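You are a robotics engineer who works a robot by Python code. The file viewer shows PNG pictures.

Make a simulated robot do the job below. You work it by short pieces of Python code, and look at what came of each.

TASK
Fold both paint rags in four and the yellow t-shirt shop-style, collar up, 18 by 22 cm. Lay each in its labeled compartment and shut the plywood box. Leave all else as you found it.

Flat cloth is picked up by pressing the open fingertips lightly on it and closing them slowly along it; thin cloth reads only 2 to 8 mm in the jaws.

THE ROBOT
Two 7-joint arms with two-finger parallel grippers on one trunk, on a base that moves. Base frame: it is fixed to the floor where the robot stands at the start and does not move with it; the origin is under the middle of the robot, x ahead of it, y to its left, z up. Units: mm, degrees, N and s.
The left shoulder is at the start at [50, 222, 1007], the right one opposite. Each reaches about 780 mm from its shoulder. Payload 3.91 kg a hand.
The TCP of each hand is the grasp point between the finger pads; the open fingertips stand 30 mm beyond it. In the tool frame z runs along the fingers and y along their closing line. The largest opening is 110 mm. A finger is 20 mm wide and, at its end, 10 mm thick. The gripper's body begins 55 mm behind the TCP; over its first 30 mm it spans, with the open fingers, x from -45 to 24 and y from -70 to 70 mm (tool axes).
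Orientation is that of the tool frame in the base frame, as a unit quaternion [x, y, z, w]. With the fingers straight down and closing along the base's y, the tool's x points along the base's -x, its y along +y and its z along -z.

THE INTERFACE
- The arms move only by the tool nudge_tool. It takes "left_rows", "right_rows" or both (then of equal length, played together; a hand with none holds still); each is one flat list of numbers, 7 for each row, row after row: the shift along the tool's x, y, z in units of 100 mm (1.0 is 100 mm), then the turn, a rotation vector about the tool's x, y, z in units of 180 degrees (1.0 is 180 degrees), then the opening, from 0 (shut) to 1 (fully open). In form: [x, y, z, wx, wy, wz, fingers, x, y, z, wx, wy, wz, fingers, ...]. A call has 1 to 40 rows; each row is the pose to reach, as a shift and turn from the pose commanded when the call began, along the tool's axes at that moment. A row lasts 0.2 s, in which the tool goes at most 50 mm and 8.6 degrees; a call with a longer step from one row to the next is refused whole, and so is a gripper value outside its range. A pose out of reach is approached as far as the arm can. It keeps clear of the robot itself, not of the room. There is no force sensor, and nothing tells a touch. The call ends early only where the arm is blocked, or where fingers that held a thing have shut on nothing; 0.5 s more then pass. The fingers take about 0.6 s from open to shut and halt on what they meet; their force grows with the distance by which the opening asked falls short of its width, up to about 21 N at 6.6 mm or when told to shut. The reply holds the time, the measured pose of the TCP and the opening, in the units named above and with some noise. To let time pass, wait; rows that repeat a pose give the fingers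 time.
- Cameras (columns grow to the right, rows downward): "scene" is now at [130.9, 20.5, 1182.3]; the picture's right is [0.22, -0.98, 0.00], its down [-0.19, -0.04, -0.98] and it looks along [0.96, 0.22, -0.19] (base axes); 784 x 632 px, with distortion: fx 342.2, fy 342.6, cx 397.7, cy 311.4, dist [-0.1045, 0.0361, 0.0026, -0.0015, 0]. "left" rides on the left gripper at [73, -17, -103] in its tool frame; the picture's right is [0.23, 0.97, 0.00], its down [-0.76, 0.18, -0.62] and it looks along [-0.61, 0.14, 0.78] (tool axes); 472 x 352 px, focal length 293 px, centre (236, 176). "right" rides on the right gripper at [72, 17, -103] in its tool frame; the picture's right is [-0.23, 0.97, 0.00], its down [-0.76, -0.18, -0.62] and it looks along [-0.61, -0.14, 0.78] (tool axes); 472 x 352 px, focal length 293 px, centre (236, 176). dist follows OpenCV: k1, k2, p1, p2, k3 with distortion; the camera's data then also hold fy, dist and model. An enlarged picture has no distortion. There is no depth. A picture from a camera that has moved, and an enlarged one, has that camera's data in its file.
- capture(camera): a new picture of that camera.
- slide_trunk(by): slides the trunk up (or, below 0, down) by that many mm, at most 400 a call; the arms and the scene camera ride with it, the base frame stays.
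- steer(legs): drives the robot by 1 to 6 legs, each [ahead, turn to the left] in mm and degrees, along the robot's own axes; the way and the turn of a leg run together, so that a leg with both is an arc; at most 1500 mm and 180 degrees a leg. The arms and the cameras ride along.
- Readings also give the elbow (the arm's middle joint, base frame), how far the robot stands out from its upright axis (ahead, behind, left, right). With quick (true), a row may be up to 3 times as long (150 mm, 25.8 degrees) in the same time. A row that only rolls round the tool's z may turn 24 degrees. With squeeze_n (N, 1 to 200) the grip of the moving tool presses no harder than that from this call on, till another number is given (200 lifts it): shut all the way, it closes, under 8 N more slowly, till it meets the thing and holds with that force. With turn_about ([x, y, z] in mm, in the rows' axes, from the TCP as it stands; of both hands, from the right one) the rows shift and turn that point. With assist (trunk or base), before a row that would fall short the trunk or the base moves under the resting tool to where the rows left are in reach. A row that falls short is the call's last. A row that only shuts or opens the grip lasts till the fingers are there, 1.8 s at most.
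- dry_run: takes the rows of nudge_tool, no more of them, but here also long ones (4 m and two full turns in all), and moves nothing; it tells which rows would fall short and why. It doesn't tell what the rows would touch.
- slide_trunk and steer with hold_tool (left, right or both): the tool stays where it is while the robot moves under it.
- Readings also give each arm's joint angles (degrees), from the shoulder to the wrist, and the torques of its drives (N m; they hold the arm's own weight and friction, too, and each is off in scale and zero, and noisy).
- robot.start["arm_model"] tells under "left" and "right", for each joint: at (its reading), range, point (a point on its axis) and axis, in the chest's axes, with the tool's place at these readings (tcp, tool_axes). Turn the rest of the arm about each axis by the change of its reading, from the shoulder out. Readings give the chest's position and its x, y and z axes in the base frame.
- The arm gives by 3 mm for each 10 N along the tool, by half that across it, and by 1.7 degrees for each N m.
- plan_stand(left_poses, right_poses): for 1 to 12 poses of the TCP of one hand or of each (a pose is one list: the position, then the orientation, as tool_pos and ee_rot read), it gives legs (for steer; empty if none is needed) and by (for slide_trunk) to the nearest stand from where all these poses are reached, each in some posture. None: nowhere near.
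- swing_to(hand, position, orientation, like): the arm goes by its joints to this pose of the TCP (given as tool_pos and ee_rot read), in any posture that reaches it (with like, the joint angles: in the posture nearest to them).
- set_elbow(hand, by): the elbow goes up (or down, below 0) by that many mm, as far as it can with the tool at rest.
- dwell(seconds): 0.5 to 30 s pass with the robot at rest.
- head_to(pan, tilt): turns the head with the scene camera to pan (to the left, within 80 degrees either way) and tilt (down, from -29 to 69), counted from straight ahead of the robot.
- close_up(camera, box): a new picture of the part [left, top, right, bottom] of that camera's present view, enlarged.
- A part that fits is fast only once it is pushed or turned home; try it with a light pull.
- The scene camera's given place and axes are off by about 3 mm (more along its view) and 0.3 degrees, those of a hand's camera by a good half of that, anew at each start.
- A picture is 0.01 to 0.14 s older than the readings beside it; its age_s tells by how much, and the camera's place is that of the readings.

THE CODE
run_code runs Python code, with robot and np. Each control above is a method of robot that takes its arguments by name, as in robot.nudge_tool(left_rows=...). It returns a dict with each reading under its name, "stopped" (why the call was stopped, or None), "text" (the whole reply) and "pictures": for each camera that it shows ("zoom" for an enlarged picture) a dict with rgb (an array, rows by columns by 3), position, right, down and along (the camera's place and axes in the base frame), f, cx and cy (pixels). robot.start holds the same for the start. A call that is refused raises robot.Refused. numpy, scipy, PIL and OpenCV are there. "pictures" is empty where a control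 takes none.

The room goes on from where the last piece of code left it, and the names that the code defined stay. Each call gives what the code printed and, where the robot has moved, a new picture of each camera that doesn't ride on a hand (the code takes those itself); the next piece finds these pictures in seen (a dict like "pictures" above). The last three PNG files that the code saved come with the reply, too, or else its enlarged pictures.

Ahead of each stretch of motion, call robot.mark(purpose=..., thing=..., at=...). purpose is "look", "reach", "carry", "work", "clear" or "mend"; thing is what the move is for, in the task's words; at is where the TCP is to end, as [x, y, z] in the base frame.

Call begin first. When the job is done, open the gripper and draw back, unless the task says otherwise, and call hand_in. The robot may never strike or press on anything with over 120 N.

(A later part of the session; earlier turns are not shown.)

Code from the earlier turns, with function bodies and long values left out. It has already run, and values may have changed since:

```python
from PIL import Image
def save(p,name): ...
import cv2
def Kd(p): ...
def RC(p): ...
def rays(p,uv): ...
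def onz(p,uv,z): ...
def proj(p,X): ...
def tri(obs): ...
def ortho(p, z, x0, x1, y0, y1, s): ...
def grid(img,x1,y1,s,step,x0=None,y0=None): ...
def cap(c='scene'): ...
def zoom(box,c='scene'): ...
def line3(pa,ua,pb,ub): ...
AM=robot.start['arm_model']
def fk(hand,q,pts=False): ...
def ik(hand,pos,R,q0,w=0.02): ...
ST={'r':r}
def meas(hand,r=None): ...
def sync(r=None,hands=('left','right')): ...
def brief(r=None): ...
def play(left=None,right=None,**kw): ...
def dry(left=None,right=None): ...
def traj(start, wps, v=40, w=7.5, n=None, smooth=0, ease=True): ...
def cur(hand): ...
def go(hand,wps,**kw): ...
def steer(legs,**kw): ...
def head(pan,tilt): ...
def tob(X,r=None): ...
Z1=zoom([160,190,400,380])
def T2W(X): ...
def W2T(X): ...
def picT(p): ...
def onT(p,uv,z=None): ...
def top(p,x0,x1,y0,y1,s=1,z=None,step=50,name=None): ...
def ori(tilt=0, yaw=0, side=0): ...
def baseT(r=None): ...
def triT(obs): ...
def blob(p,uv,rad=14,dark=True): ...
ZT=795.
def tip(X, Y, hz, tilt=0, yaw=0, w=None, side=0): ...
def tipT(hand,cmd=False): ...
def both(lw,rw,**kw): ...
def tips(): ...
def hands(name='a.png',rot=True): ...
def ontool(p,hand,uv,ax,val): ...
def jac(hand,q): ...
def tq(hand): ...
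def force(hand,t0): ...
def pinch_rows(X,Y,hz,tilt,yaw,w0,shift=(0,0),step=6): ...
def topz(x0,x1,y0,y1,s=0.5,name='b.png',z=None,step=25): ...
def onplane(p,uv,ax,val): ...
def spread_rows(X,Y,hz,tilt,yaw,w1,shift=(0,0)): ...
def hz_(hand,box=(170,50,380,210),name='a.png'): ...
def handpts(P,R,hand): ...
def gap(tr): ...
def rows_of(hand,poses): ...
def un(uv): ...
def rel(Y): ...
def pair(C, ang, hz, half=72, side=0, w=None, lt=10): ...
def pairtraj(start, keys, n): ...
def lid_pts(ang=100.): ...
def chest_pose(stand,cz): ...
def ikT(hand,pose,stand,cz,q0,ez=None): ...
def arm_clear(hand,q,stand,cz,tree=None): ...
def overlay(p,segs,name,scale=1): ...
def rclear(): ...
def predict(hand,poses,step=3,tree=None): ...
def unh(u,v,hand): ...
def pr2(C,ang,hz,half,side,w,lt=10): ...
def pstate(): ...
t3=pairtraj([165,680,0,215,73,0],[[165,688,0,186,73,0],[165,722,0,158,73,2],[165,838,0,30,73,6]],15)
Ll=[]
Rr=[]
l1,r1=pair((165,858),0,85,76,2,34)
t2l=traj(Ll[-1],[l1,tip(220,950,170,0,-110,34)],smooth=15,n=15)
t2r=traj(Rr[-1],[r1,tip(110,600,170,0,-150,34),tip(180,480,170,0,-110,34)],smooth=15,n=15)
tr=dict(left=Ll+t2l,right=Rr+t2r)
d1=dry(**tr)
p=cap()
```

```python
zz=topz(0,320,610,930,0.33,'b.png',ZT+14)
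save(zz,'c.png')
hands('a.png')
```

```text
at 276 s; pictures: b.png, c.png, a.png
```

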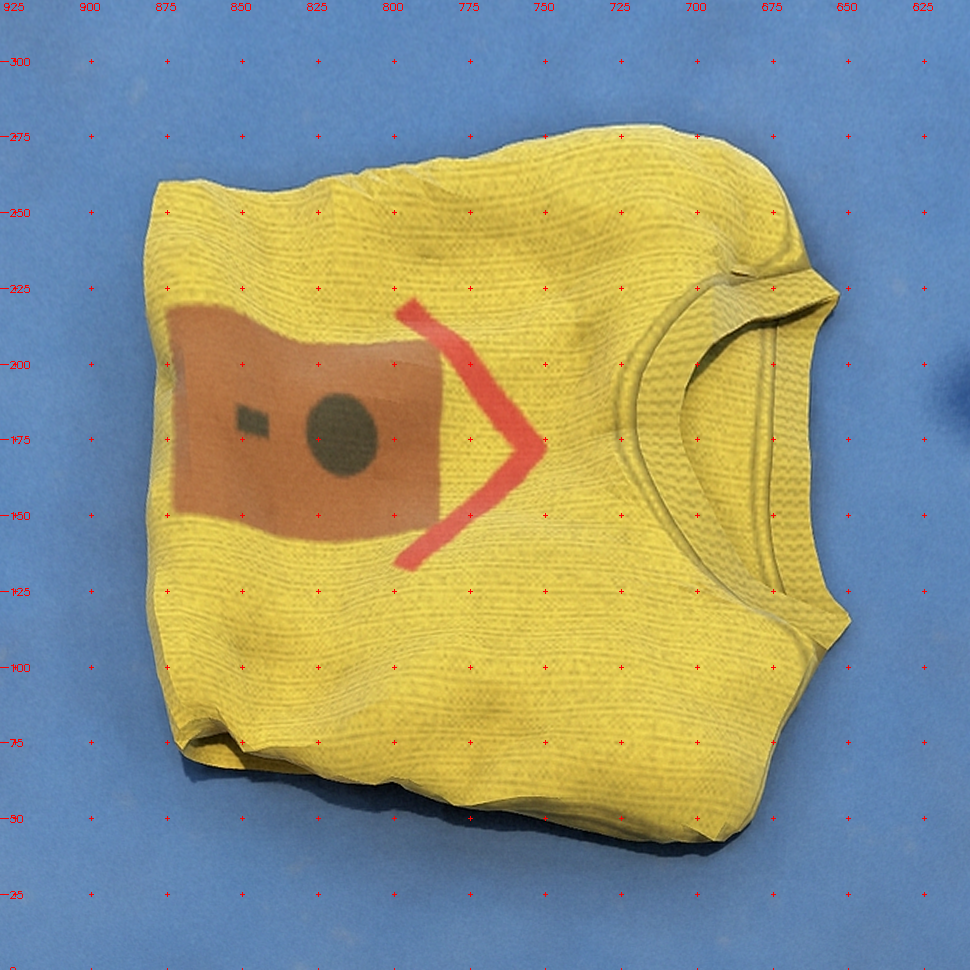

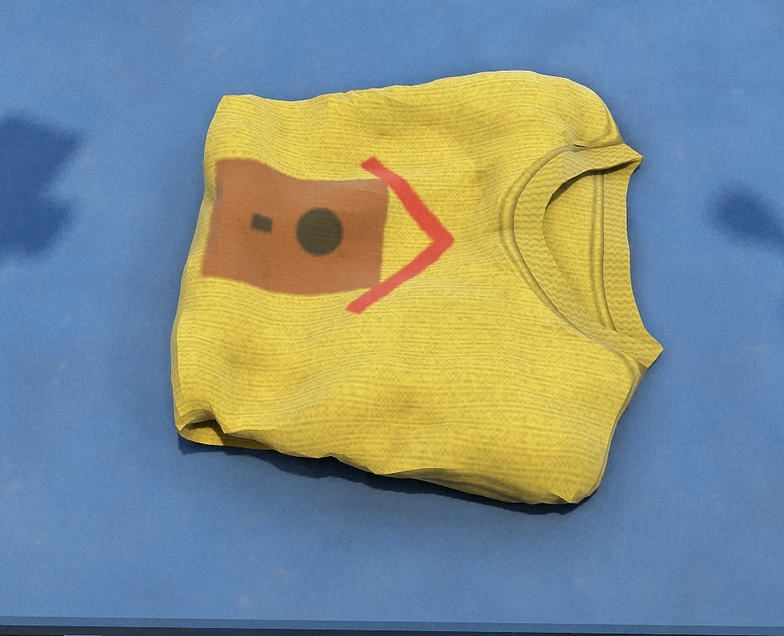

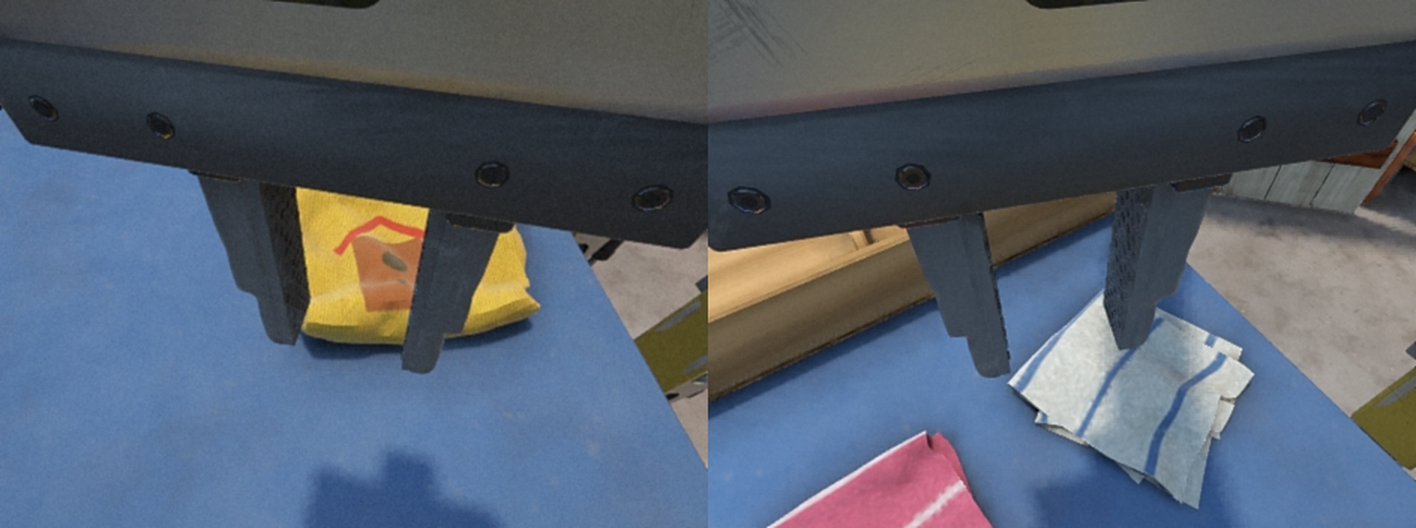

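```python
import os,glob
print(sorted([(f,os.path.getmtime(f)) for f in glob.glob('*.png')],key=lambda x:x[1]))
pics=[k for k,v in list(globals().items()) if isinstance(v,dict) and 'rgb' in v]
print(pics)
```

```text
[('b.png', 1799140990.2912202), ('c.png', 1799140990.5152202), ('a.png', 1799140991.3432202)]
['s', 'l', 'rr', 'z', 'a', 'b', 'p', 'h', 'g', 'V0', 'Z1', 'Z2', 'Z3', 'V1', 'zb', 'zs', 'V2', 'Z4', 'Z5', 'Z6', 'Z7', 'Zh', 'zz', 'z_', 'z2', 'z3', 'V5', 'zr', 'S_']
at 276 s; pictures: none, as the robot has not moved
```

```python
names=['V0','Z1','Z2','Z3','V1','zb','zs','V2','Z4','Z5','Z6','Z7','Zh','z2','z3','V5']
ims=[]
for n_ in names:
    im=Image.fromarray(np.asarray(globals()[n_]['rgb']).astype(np.uint8)).resize((392,316))
    im=np.array(im);cv2.putText(im,n_,(5,20),0,0.7,(255,0,0),2);ims.append(im)
M=np.vstack([np.hstack(ims[i*4:i*4+4]) for i in range(4)])
Image.fromarray(M).save('a.png')
```

```text
at 276 s; pictures: a.png
```

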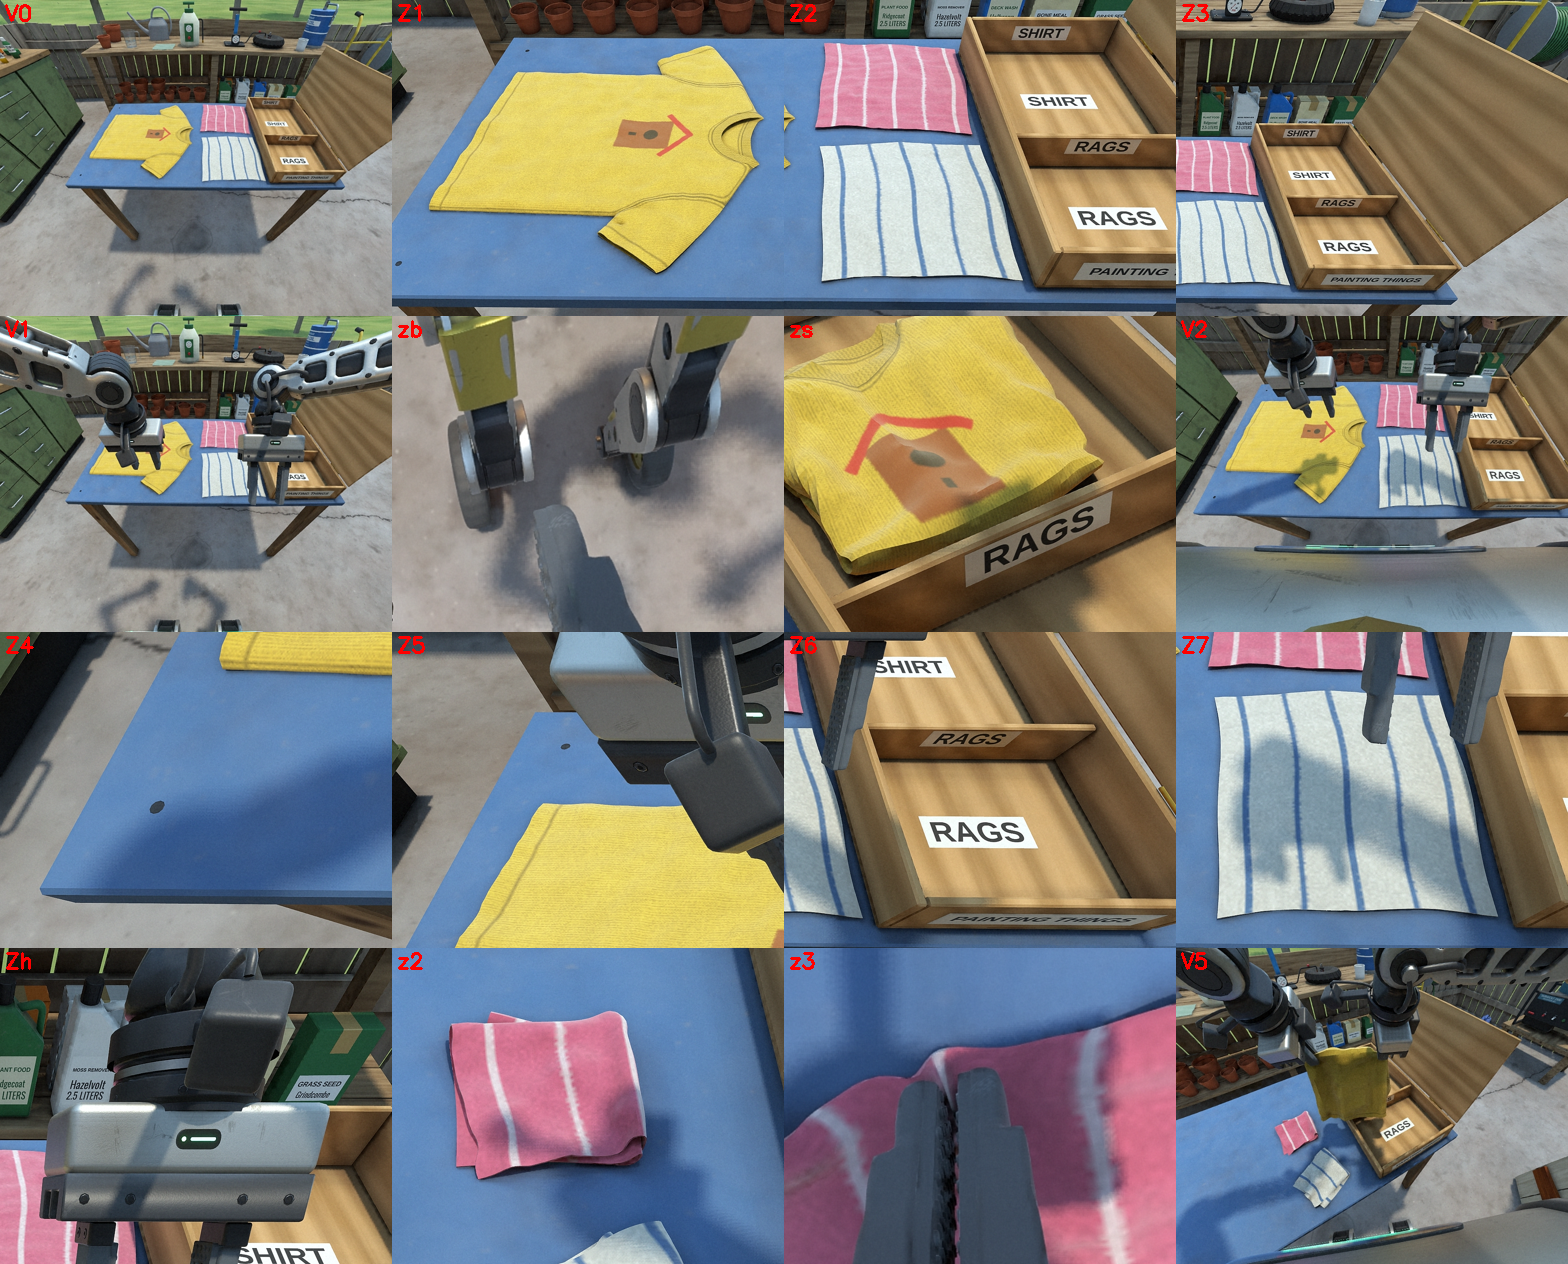

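```python
im=ortho(picT(Z1),ZT+8,0,590,560,1124,0.6);im=grid(im,590,1124,0.6,25);Image.fromarray(im).save('a.png')
print(ST['r']['chest position'],baseT())
print({k:(v if k not in('pictures','text') else '') for k,v in ST['r'].items()})
```

```text
[1365.2, 600.1, 1211.5] [-220.4  719.8    0.8]
{'stopped': None, 'text': '', 'time_s': 275.6, 'left_tool_pos': [1637.9, 183.4, 995.0], 'left_ee_rot': [0.992, -0.126, 0.001, -0.002], 'left_gripper_width': 35.0, 'left_joint angles': [94.1, 50.3, -100.3, 103.1, 90.9, -82.6, -58.3], 'left_joint torques': [17.16, -0.11, 6.75, 0.02, 0.07, -0.05, -0.08], 'left_elbow': [1828.9, 395.0, 1223.0], 'right_tool_pos': [1165.8, 177.4, 994.6], 'right_ee_rot': [0.993, -0.122, -0.001, 0.0], 'right_gripper_width': 35.0, 'right_joint angles': [102.3, 58.2, -110.2, 114.7, -88.2, 78.5, -14.4], 'right_joint torques': [10.07, -2.8, 5.57, 0.27, -0.01, -0.14, 0.01], 'right_elbow': [927.0, 329.0, 1242.0], "left joints allow a turn about the tool's z of": [110.0, -230.0], "right joints allow a turn about the tool's z of": [180.0, -150.0], 'trunk travel left (down, up)': [-450.0, 33.0], 'robot x, y, heading': [1365.2, 599.4, -83.5], 'stands out': [500.0, 290.0, 500.0, 530.0], 'chest position': [1365.2, 600.1, 1211.5], 'chest axes': [[0.1109, -0.9938, 0.0001], [0.9938, 0.1109, 0.0], [0.0, 0.0001, 1.0]], 'head pan, tilt': [0.0, 56.1], 'pictures': ''}
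at 276 s; pictures: a.png
```

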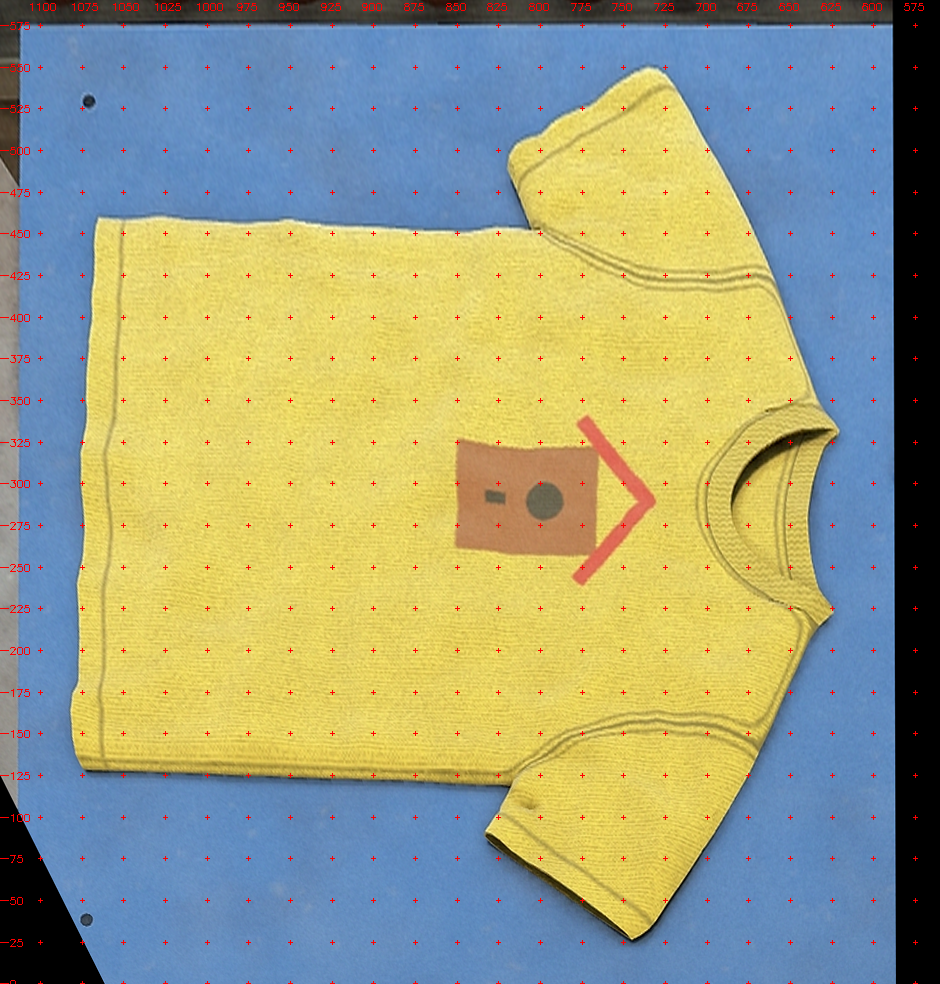

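```python
def quat(ps): return [float(v) for v in list(ps[0])+list(ps[1].as_quat())]
print(AM['left']['range'],AM['right']['range'])
def chain(hand,poses,stand,cz,q0):
    out=[];q_=np.array(q0,float)
    for ps in poses:
        q_,e=ikT(hand,ps,stand,cz,q_);out.append((q_.round(),round(e)))
    return out
qL=np.array(ST['r']['left_joint angles']);qR=np.array(ST['r']['right_joint angles'])
# left=near (yaw 0), right=far (yaw -180; side sign is reversed)
def page(Y,hz,s,tl=10,tr=0): return tip(102,Y,hz,tl,0,0,s),tip(232,Y,hz,tr,-180,0,-s)
keys=[(665,8,8),(740,150,8),(875,210,10),(1010,150,15),(1085,10,20)]
for stand in [(-200,830,0),(-200,860,0),(-221,720,20),(-221,720,25),(-200,800,10)]:
    PS=[page(*k) for k in keys]
    print(stand)
    for a_,b_ in zip(chain('left',[x[0] for x in PS],stand,1190,qL),chain('right',[x[1] for x in PS],stand,1190,qR)): print('  ',a_,b_)
PS=[page(*k) for k in keys]
print(robot.plan_stand(left_poses=[quat(x[0]) for x in PS],right_poses=[quat(x[1]) for x in PS])['text'])
```

```text
[[-66.0, 170.0], [-23.0, 147.0], [-147.0, 147.0], [2.0, 144.0], [-164.0, 164.0], [-115.0, 115.0], [-172.0, 172.0]] [[-66.0, 170.0], [-23.0, 147.0], [-147.0, 147.0], [2.0, 144.0], [-164.0, 164.0], [-115.0, 115.0], [-172.0, 172.0]]
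(-200, 830, 0)
   (array([  51.,  -21.,  -90.,   72.,   41., -100.,   91.]), 3) (array([  80.,   42., -110.,   97.,  -96.,   59.,   56.]), 0)
   (array([  72.,   -9.,  -83.,  101.,   66., -113.,  104.]), 0) (array([  95.,   35., -102.,  103.,  -85.,   73.,   67.]), 0)
   (array([  85.,   15.,  -80.,  125.,   84., -113.,  107.]), 0) (array([ 99.,  12., -96.,  89., -78.,  77.,  75.]), 0)
   (array([  79.,   43.,  -89.,  140.,   71., -108.,   93.]), 0) (array([ 91., -11., -98.,  65., -82.,  69.,  74.]), 0)
   (array([  66.,   53., -108.,  130.,   42.,  -92.,   85.]), 0) (array([  65.,  -21.,  -90.,   44., -105.,   59.,   65.]), 23)
(-200, 860, 0)
   (array([ 51., -21., -90.,  72.,  41., -98.,  91.]), 28) (array([  81.,   46., -111.,   97.,  -95.,   58.,   52.]), 0)
   (array([  71.,  -15.,  -83.,   94.,   64., -113.,  102.]), 0) (array([  96.,   40., -103.,  105.,  -84.,   73.,   63.]), 0)
   (array([  85.,    9.,  -80.,  120.,   84., -113.,  108.]), 0) (array([101.,  18., -97.,  93., -77.,  76.,  74.]), 0)
   (array([  80.,   36.,  -89.,  137.,   73., -109.,   98.]), 0) (array([ 92.,  -4., -99.,  72., -82.,  67.,  75.]), 0)
   (array([  67.,   46., -109.,  129.,   44.,  -94.,   90.]), 0) (array([  66.,  -21.,  -92.,   42., -101.,   60.,   62.]), 0)
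(-221, 720, 20)
   (array([ 56., -19., -97.,  80.,  47., -95.,  80.]), 0) (array([  79.,   52., -109.,  106., -103.,   58.,   77.]), 0)
   (array([  69.,   -7.,  -81.,  104.,   60., -113.,   82.]), 0) (array([  94.,   43., -100.,  108.,  -89.,   74.,   84.]), 0)
   (array([  80.,   17.,  -75.,  119.,   74., -113.,   75.]), 0) (array([ 97.,  19., -94.,  87., -82.,  79.,  87.]), 0)
   (array([  75.,   41.,  -81.,  123.,   63., -103.,   56.]), 0) (array([ 89.,  -5., -95.,  55., -85.,  70.,  79.]), 0)
   (array([ 63.,  47., -93., 110.,  43., -84.,  49.]), 0) (array([ 69., -21., -90.,  25., -97.,  55.,  65.]), 27)
(-221, 720, 25)
   (array([  45.,  -21.,  -90.,   78.,   33., -100.,   69.]), 6) (array([  79.,   60., -110.,  110., -105.,   56.,   79.]), 0)
   (array([  67.,  -12.,  -81.,  100.,   58., -113.,   77.]), 0) (array([  95.,   51., -101.,  113.,  -90.,   74.,   86.]), 0)
   (array([  79.,   11.,  -75.,  114.,   72., -113.,   71.]), 0) (array([ 98.,  27., -95.,  93., -83.,  78.,  90.]), 0)
   (array([  75.,   34.,  -81.,  118.,   62., -103.,   53.]), 0) (array([ 90.,   3., -96.,  63., -86.,  69.,  85.]), 0)
   (array([ 64.,  40., -93., 106.,  43., -84.,  46.]), 0) (array([ 70., -21., -90.,  18., -93.,  56.,  61.]), 7)
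(-200, 800, 10)
   (array([  47.,  -21.,  -90.,   77.,   36., -101.,   83.]), 15) (array([  80.,   52., -110.,  106., -101.,   57.,   66.]), 0)
   (array([  71.,  -13.,  -83.,  100.,   63., -113.,   96.]), 0) (array([  95.,   44., -101.,  111.,  -87.,   74.,   76.]), 0)
   (array([  83.,   12.,  -79.,  122.,   81., -113.,   96.]), 0) (array([ 99.,  21., -95.,  95., -81.,  77.,  84.]), 0)
   (array([  79.,   39.,  -87.,  134.,   69., -106.,   81.]), 0) (array([ 91.,  -2., -97.,  70., -85.,  68.,  82.]), 0)
   (array([  66.,   48., -104.,  124.,   42.,  -90.,   73.]), 0) (array([  67.,  -21.,  -91.,   35., -100.,   58.,   65.]), 1)
legs: None
by: None
at 276 s; pictures: scene
```

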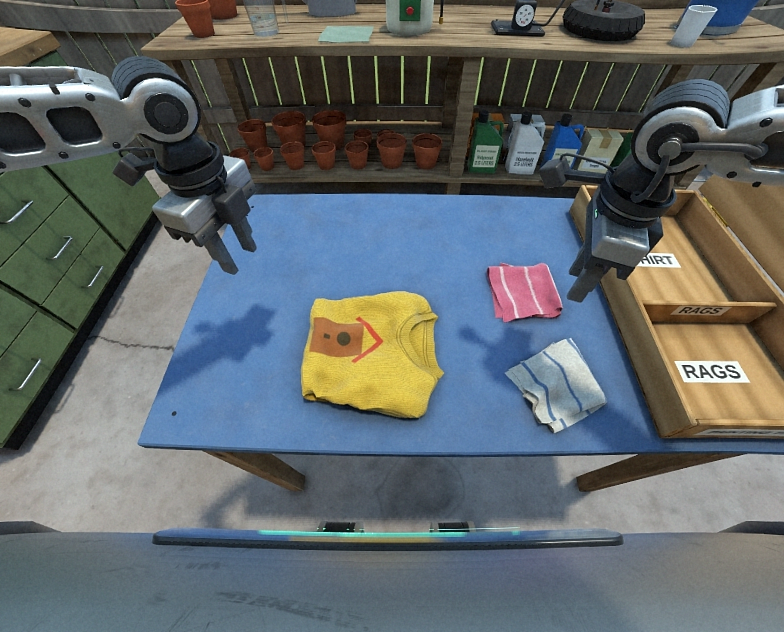

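```python
lw=[tip(130,790,130,6,-45,40,4),tip(102,658,45,3,0,40,8)]
rw=[tip(235,580,125,0,-155,40,-4),tip(234,658,45,0,-180,40,-8)]
tr=both(lw,rw,smooth=40)
print(len(tr['left']),gap(tr));print(dry(**tr))
```

```text
16 [312. 292. 275. 260. 237. 207. 181. 160. 137. 103.  72.  53.  41.  37.  43.  47.]
every row is in reach
at 276 s; pictures: scene
```

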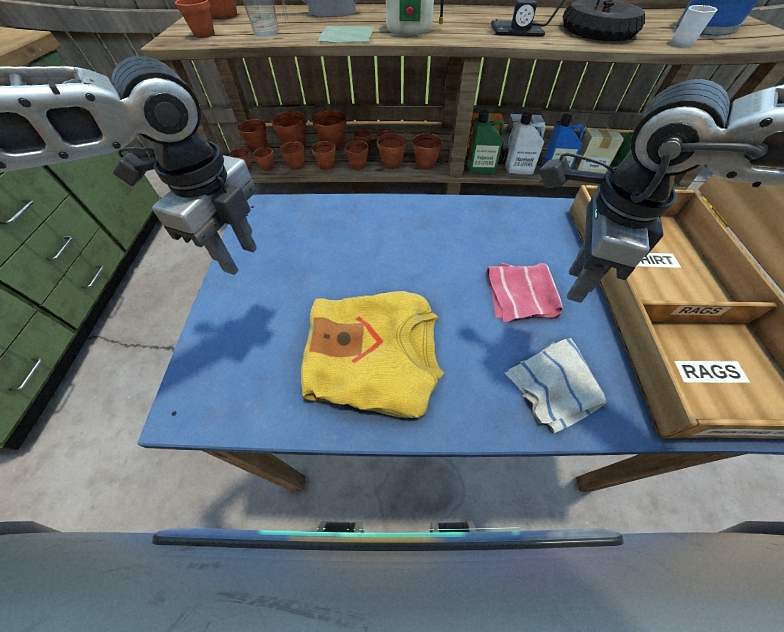

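```python
robot.mark(purpose='mend',thing='yellow t-shirt',at=[float(v) for v in lw[-1][0]])
play(**tr);tips()
a,b=hands('a.png')
hz_('left',(130,30,380,220),'b.png');hz_('right',(100,30,350,220),'c.png')
```

```text
t 279.3 l [102.1 657.5  44.9] d [ 0.1 -0.5 -0.1] w 41.1 | r [234.1 658.3  44.3] d [ 0.1  0.3 -0.7] w 41.1
at 279 s; pictures: scene, a.png, b.png, c.png
```

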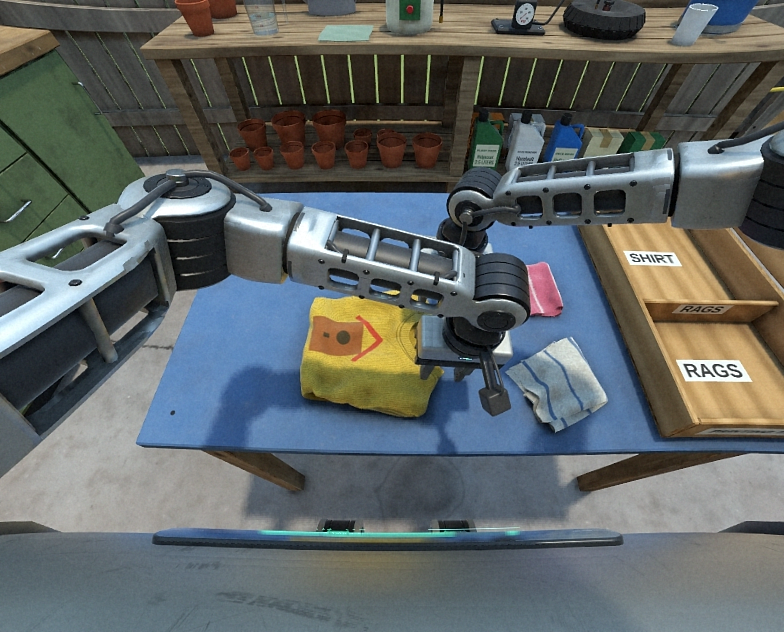

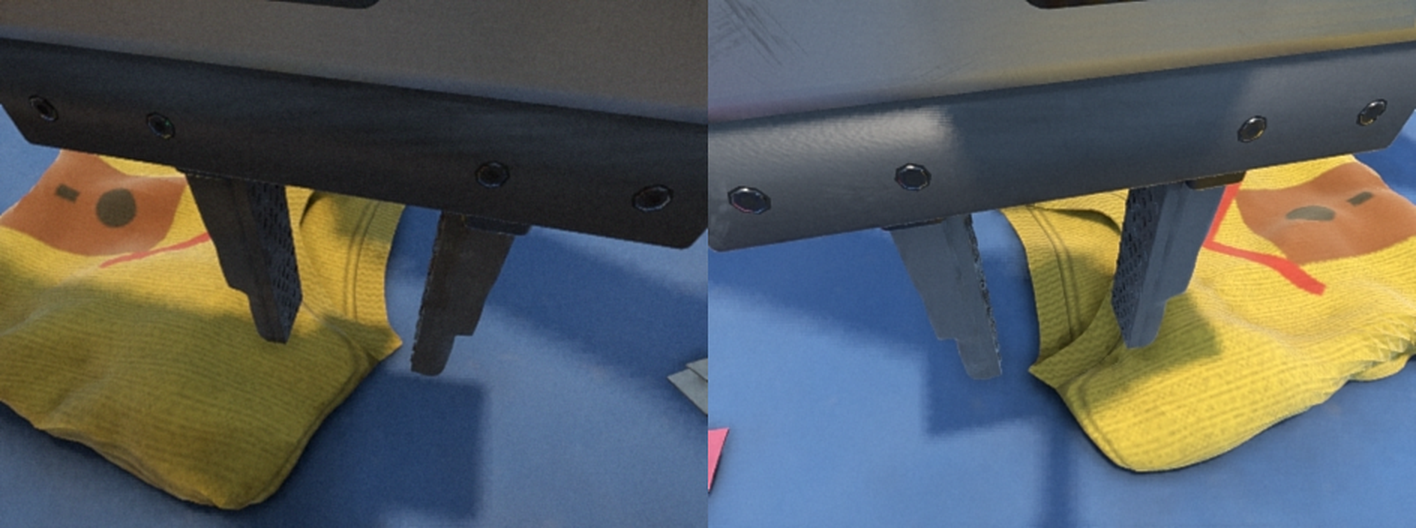

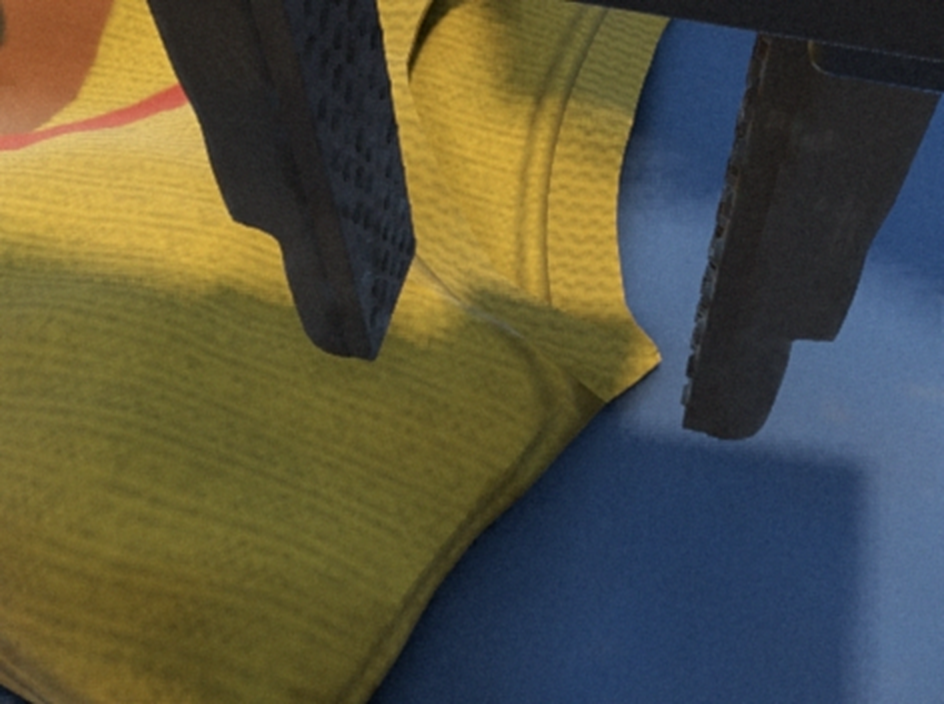

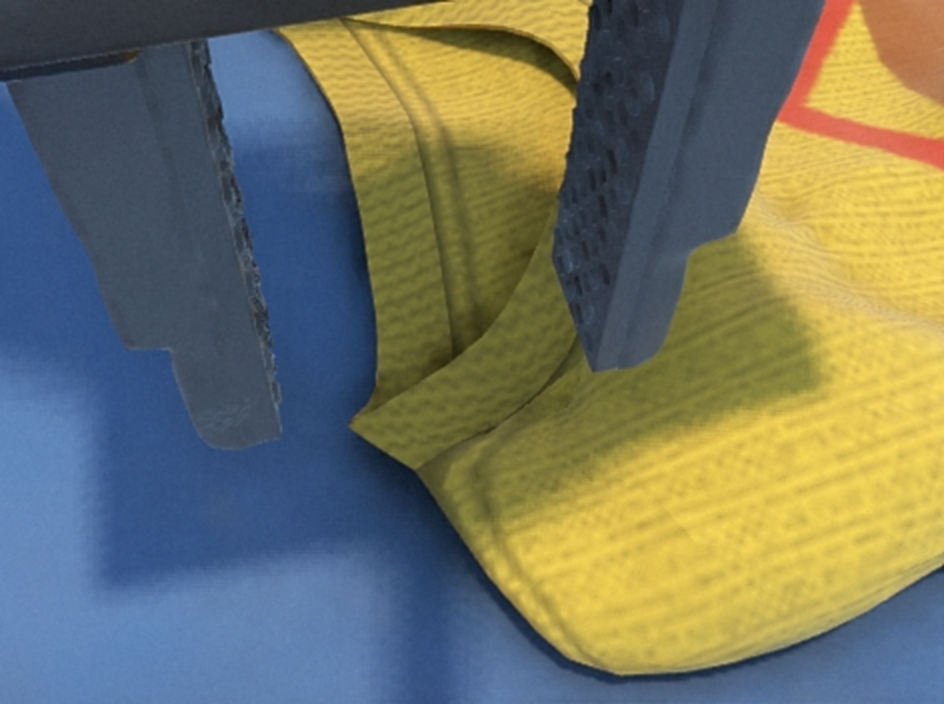

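```python
def U(u,v,right=False): 
    if right: u-=708
    return [471.3-u/1.5,351.3-v/1.5]
for z in (7,12):
    print(onplane(a,[U(401,343),U(375,363),U(320,415),U(275,490)],2,ZT+z).round(1))
    print(onplane(b,[U(1029,370,1),U(1057,388,1),U(1085,440,1),U(1130,470,1)],2,ZT+z).round(1))
```

```text
[[125.6 645.9   7. ]
 [114.2 655.1   7. ]
 [ 88.1 672.    7. ]
 [ 58.6 680.3   7. ]]
[[227.5 650.9   7. ]
 [237.1 660.6   7. ]
 [259.1 666.5   7. ]
 [272.6 680.2   7. ]]
[[122.5 645.1  12. ]
 [111.4 654.1  12. ]
 [ 86.1 670.5  12. ]
 [ 57.5 678.5  12. ]]
[[229.9 650.   12. ]
 [239.2 659.5  12. ]
 [260.5 665.2  12. ]
 [273.6 678.5  12. ]]
at 279 s; pictures: none, as the robot has not moved
```

```python
def edge_rows(X,Y,hz0,hz1,tilt,yaw,side,w0,shift,step=6):
    ws=list(np.linspace(w0,13,max(2,int(round((w0-13)/step))+1))[1:])+[0,0];out=[]
    for i,w_ in enumerate(ws):
        f=(w0-max(4,0.5*(w_+ws[min(i+1,len(ws)-1)])))/(w0-4)
        out.append(tip(X+shift[0]*f,Y+shift[1]*f,hz0+(hz1-hz0)*f,tilt,yaw,w_,side))
    return out
L_=traj(cur('left'),[tip(106,659,7.3,3,0,40,8)],v=14,n=4)+edge_rows(106,659,7.3,8.5,3,0,8,40,(0,18))
R_=traj(cur('right'),[tip(241,660,7.0,0,-180,40,-8)],v=14,n=4)+edge_rows(241,660,7.0,8.3,0,-180,-8,40,(0,18))
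robot.mark(purpose='mend',thing='yellow t-shirt',at=[float(v) for v in L_[-1][0]])
play(left=L_,right=R_);tips()
a,b=hands('b.png')
if min(ST['r']['left_gripper_width'],ST['r']['right_gripper_width'])>1.0:
    tr=both([tip(106,688,60,6,0,0,8)],[tip(241,689,60,3,-180,0,-8)],v=22)
    play(**tr);tips();a,b=hands('a.png')
```

```text
t 281.5 l [105.7 676.9   8.7] d [-0.3 -0.1  0.2] w 0.0 | r [240.9 678.4   9.9] d [-0.1  0.4  1.6] w 2.4
at 282 s; pictures: scene, b.png
```

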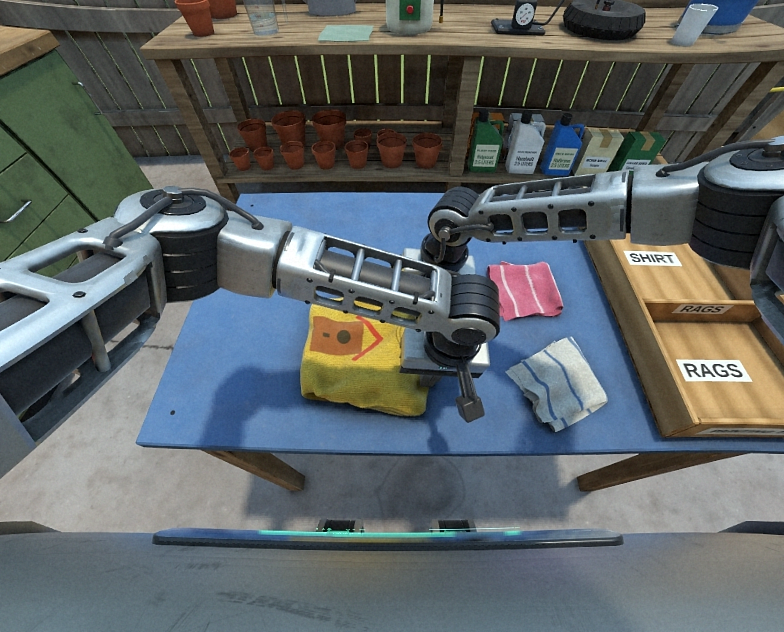

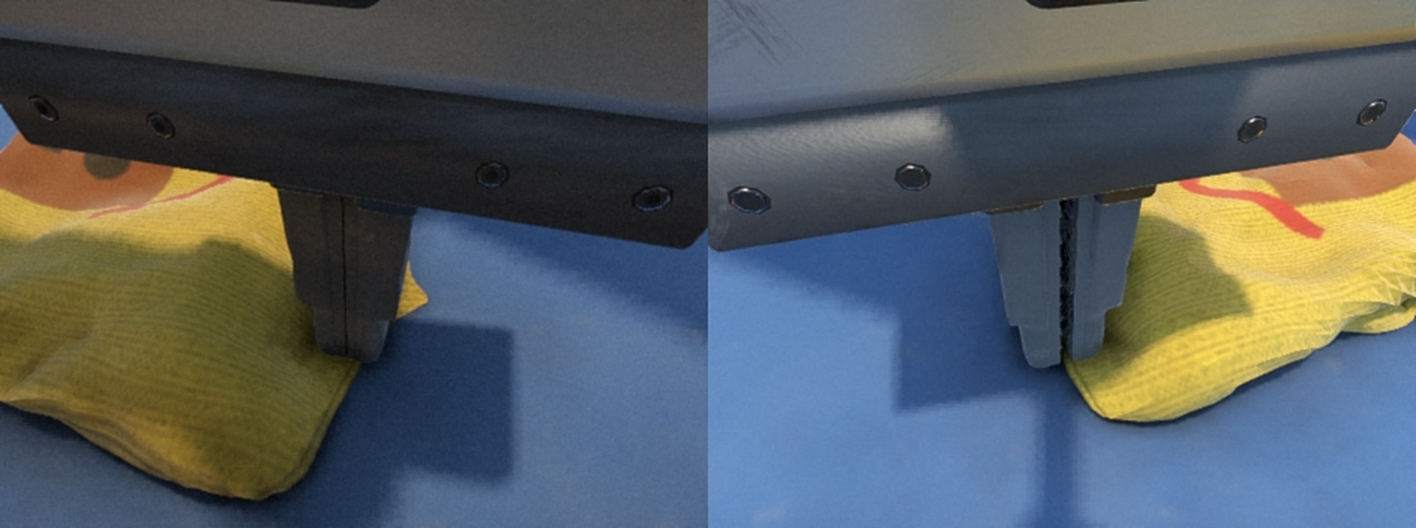

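```python
hz_('left',(160,70,310,190),'b.png');hz_('right',(160,70,310,190),'c.png')
```

```text
at 282 s; pictures: b.png, c.png
```

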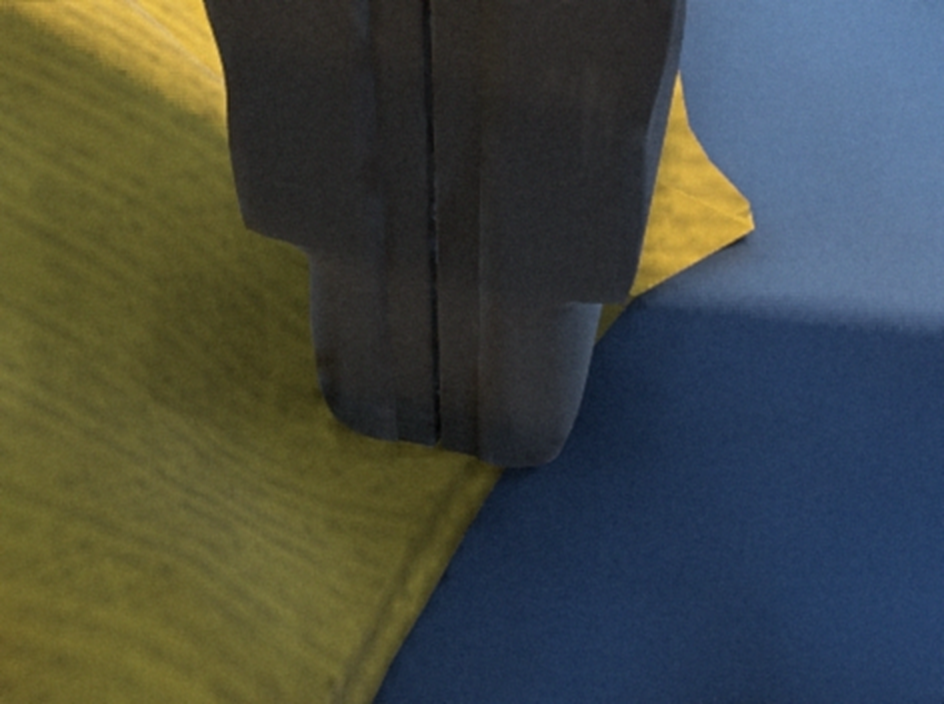

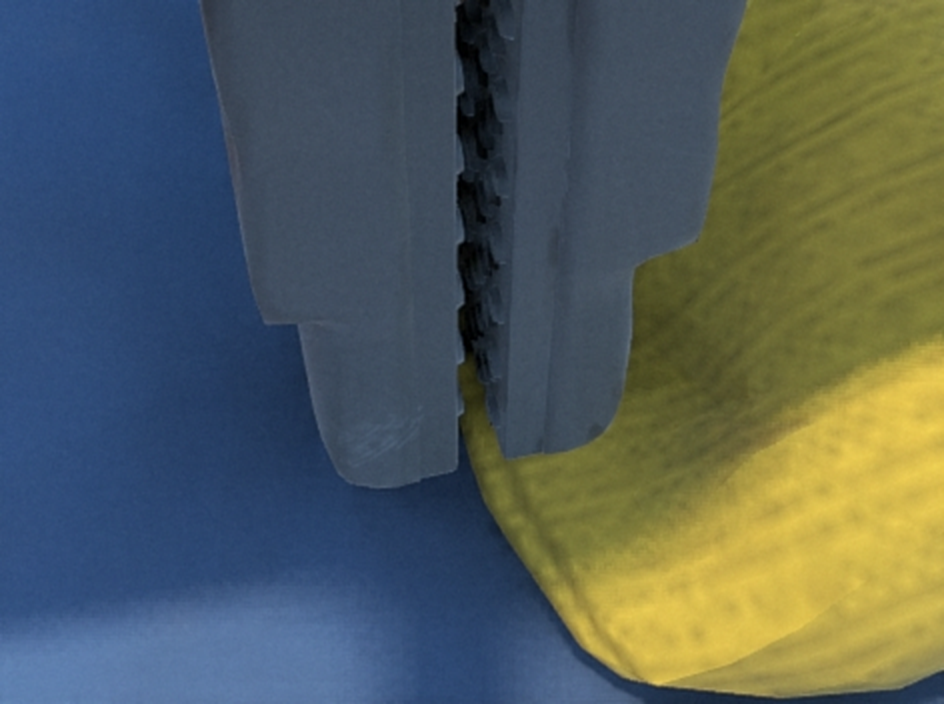

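```python
L_=traj(cur('left'),[tip(106,672,17,2,0,20,6),tip(107,663,15,1,0,46,4),tip(107,662,4.8,1,0,46,4)],v=7,w=3,n=6)+edge_rows(107,662,4.8,5.0,1,0,4,46,(0,21))
robot.mark(purpose='mend',thing='yellow t-shirt',at=[float(v) for v in L_[-1][0]])
play(left=L_);tips()
hz_('left',(160,70,310,190),'b.png')
if min(ST['r']['left_gripper_width'],ST['r']['right_gripper_width'])>1.0:
    tr=both([tip(107,694,60,6,0,0,6)],[tip(241,690,60,3,-180,0,-8)],v=22)
    play(**tr);tips();a,b=hands('a.png')
```

```text
t 285.0 l [107.  681.6   7.1] d [-0.  -1.4  2.1] w 4.1 | r [240.8 678.5   9.9] d [-0.2  0.5  1.6] w 2.4
t 286.3 l [106.6 694.   60. ] d [-0.4  0.   0. ] w 3.1 | r [241.3 690.3  60.2] d [0.3 0.3 0.2] w 2.4
at 286 s; pictures: scene, b.png, a.png
```

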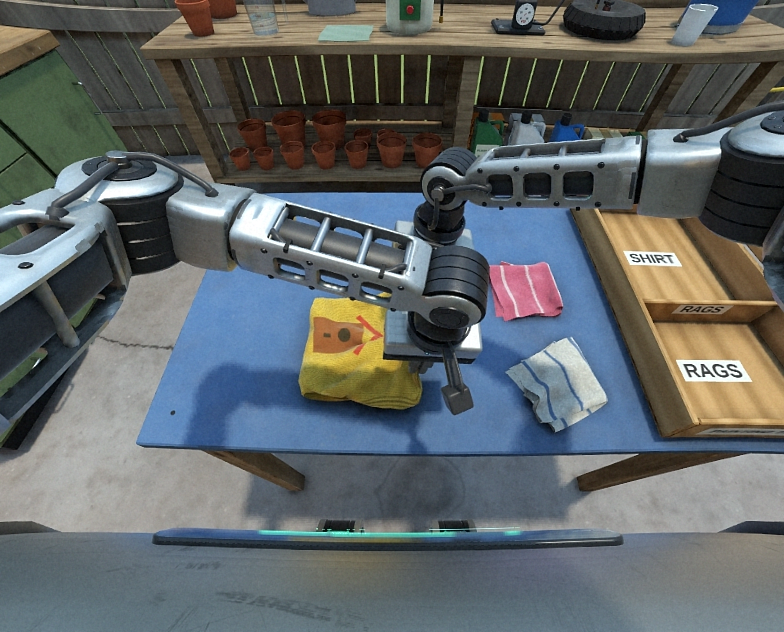

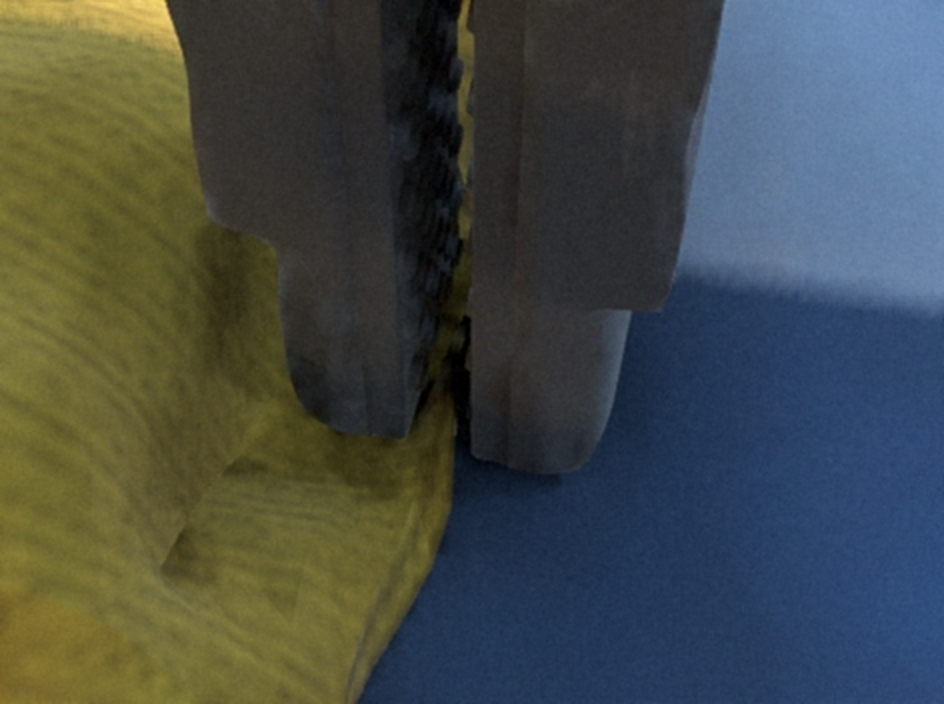

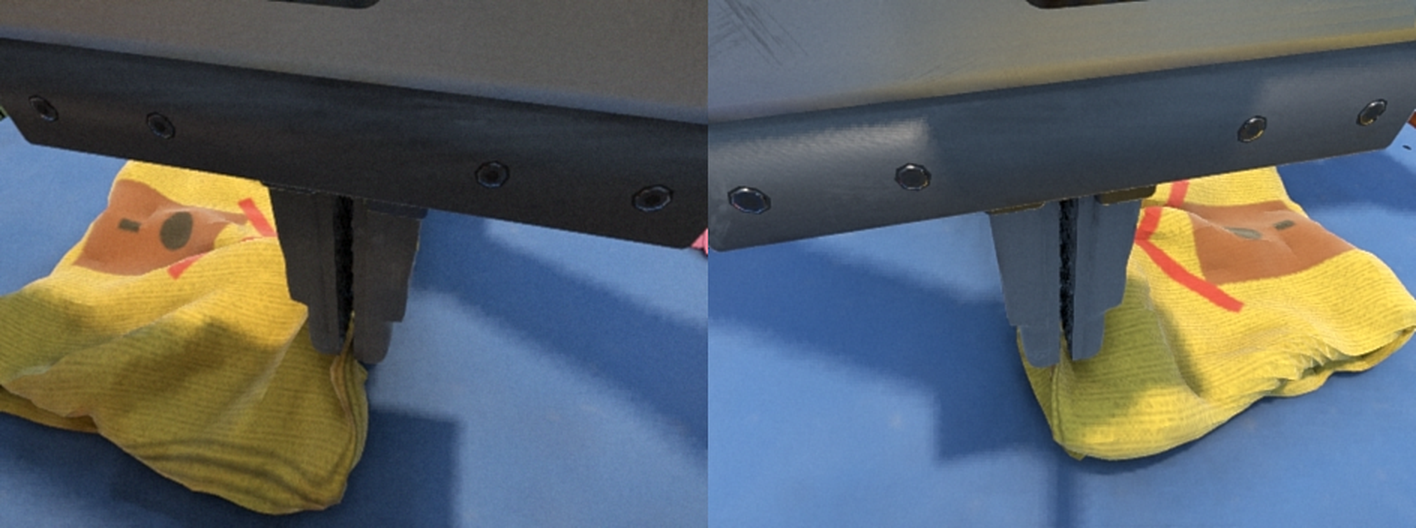

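```python
def pg(Y,hz,s,tl,tr_): return tip(106,Y+2,hz,tl,0,0,s),tip(240,Y,hz,tr_,-180,0,-s)
K=[pg(725,130,10,14,6),pg(785,180,14,20,8),pg(850,198,18,24,8)]
tr=both([k[0] for k in K],[k[1] for k in K],v=28,smooth=20)
print(gap(tr));d=dry(**tr);print(d)
if 'every row' in d:
    robot.mark(purpose='mend',thing='yellow t-shirt',at=[float(v) for v in K[-1][0][0]])
    play(**tr);tips();a,b=hands('a.png')
    zz=zoom((200,170,520,430));save(zz,'b.png')
```

```text
[61. 66. 72. 77. 81. 85. 89. 91. 94. 95.]
every row is in reach
t 288.8 l [105.8 851.9 198. ] d [-0.2 -0.1  0. ] w 3.1 | r [240.1 849.8 198.2] d [ 0.1 -0.2  0.2] w 2.4
at 290 s; pictures: scene, a.png, b.png
```

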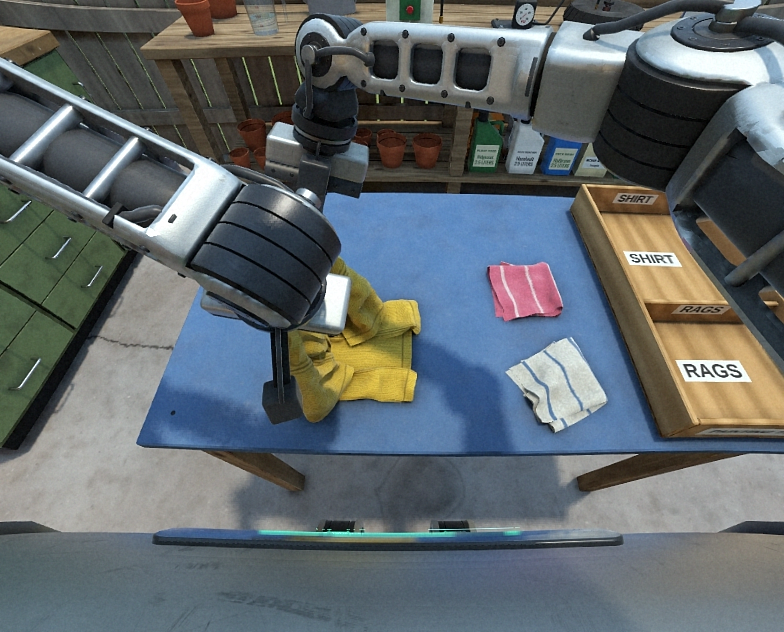

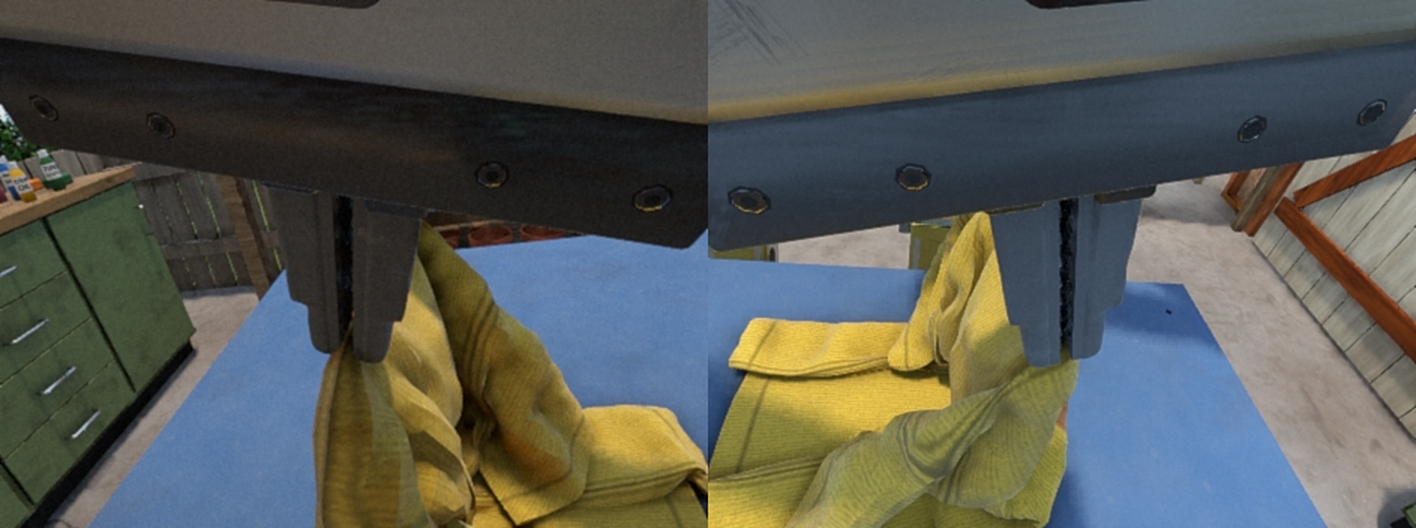

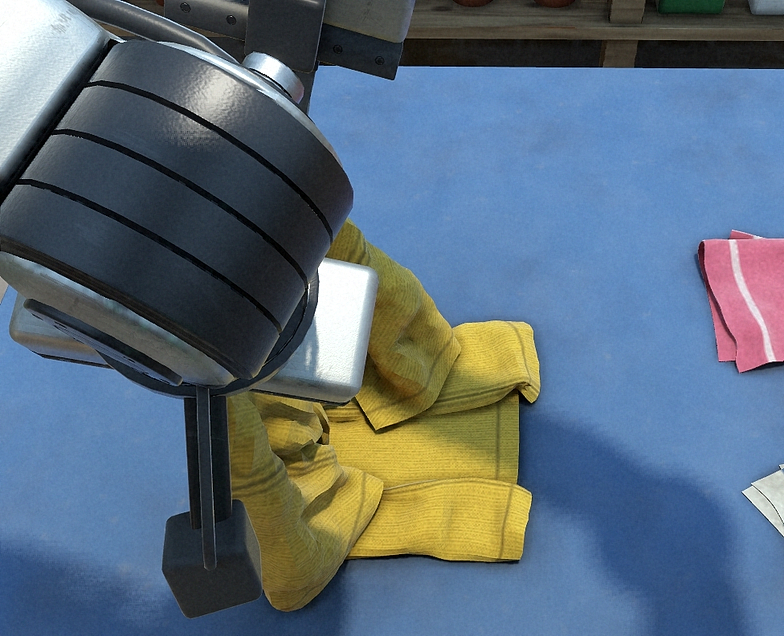

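```python
zz=topz(0,320,640,960,0.4,'b.png',ZT+10)
print(onplane(cap(),[[139,446],[160,385],[195,290],[215,240]],2,ZT+5.4).round())
qL=np.array(ST['r']['left_joint angles']);qR=np.array(ST['r']['right_joint angles']);print(qL,qR,ST['r']['chest position'])
K1=pg(935,185,24,16,2)
for hd in (0,10,20,30,42):
    print(hd,chain('left',[K1[0]],(-221,720,hd),1211,qL),chain('right',[K1[1]],(-221,720,hd),1211,qR))
K2=[pg(1010,150,24,10,0),pg(1080,80,24,6,-3),pg(1112,14,24,4,-4)]
print(chain('left',[K1[0]]+[k[0] for k in K2],(-221,720,42),1190,qL));print(chain('right',[K1[1]]+[k[1] for k in K2],(-221,720,42),1190,qR))
```

```text
[[ -10. 1111.    5.]
 [  87. 1116.    5.]
 [ 284. 1124.    5.]
 [ 422. 1128.    5.]]
[ 102.4   25.4 -106.4  138.5   72.9  -99.2  108.2] [ 92.5  -2.3 -96.   61.2 -68.9  74.   59.7] [1365.2, 600.0, 1208.3]
0 [(array([ 104.,   42., -114.,  140.,   72.,  -98.,   95.]), 0)] [(array([ 90., -15., -97.,  51., -73.,  64.,  62.]), 0)]
10 [(array([ 103.,   30., -111.,  132.,   72.,  -96.,   88.]), 0)] [(array([ 91.,   2., -98.,  68., -77.,  60.,  73.]), 0)]
20 [(array([ 102.,   20., -109.,  123.,   72.,  -93.,   81.]), 0)] [(array([  93.,   17., -100.,   81.,  -81.,   58.,   82.]), 0)]
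30 [(array([ 101.,    9., -107.,  115.,   72.,  -91.,   74.]), 0)] [(array([  94.,   32., -100.,   93.,  -85.,   57.,   90.]), 0)]
42 [(array([ 100.,   -3., -105.,  106.,   71.,  -87.,   65.]), 0)] [(array([  93.,   51., -100.,  106.,  -91.,   58.,   97.]), 0)]
[(array([ 102.,   -2., -103.,  106.,   73.,  -89.,   64.]), 0), (array([  99.,    6., -108.,  101.,   73.,  -85.,   53.]), 0), (array([  92.,   10., -115.,   91.,   69.,  -78.,   45.]), 0), (array([  85.,    9., -119.,   81.,   65.,  -71.,   40.]), 0)]
[(array([ 96.,  51., -99., 106., -89.,  61.,  96.]), 0), (array([  91.,   37., -100.,   93.,  -93.,   57.,   99.]), 0), (array([  84.,   21., -103.,   73.,  -98.,   51.,   99.]), 0), (array([  76.,   10., -103.,   55.,  -98.,   45.,   93.]), 0)]
at 290 s; pictures: b.png
```

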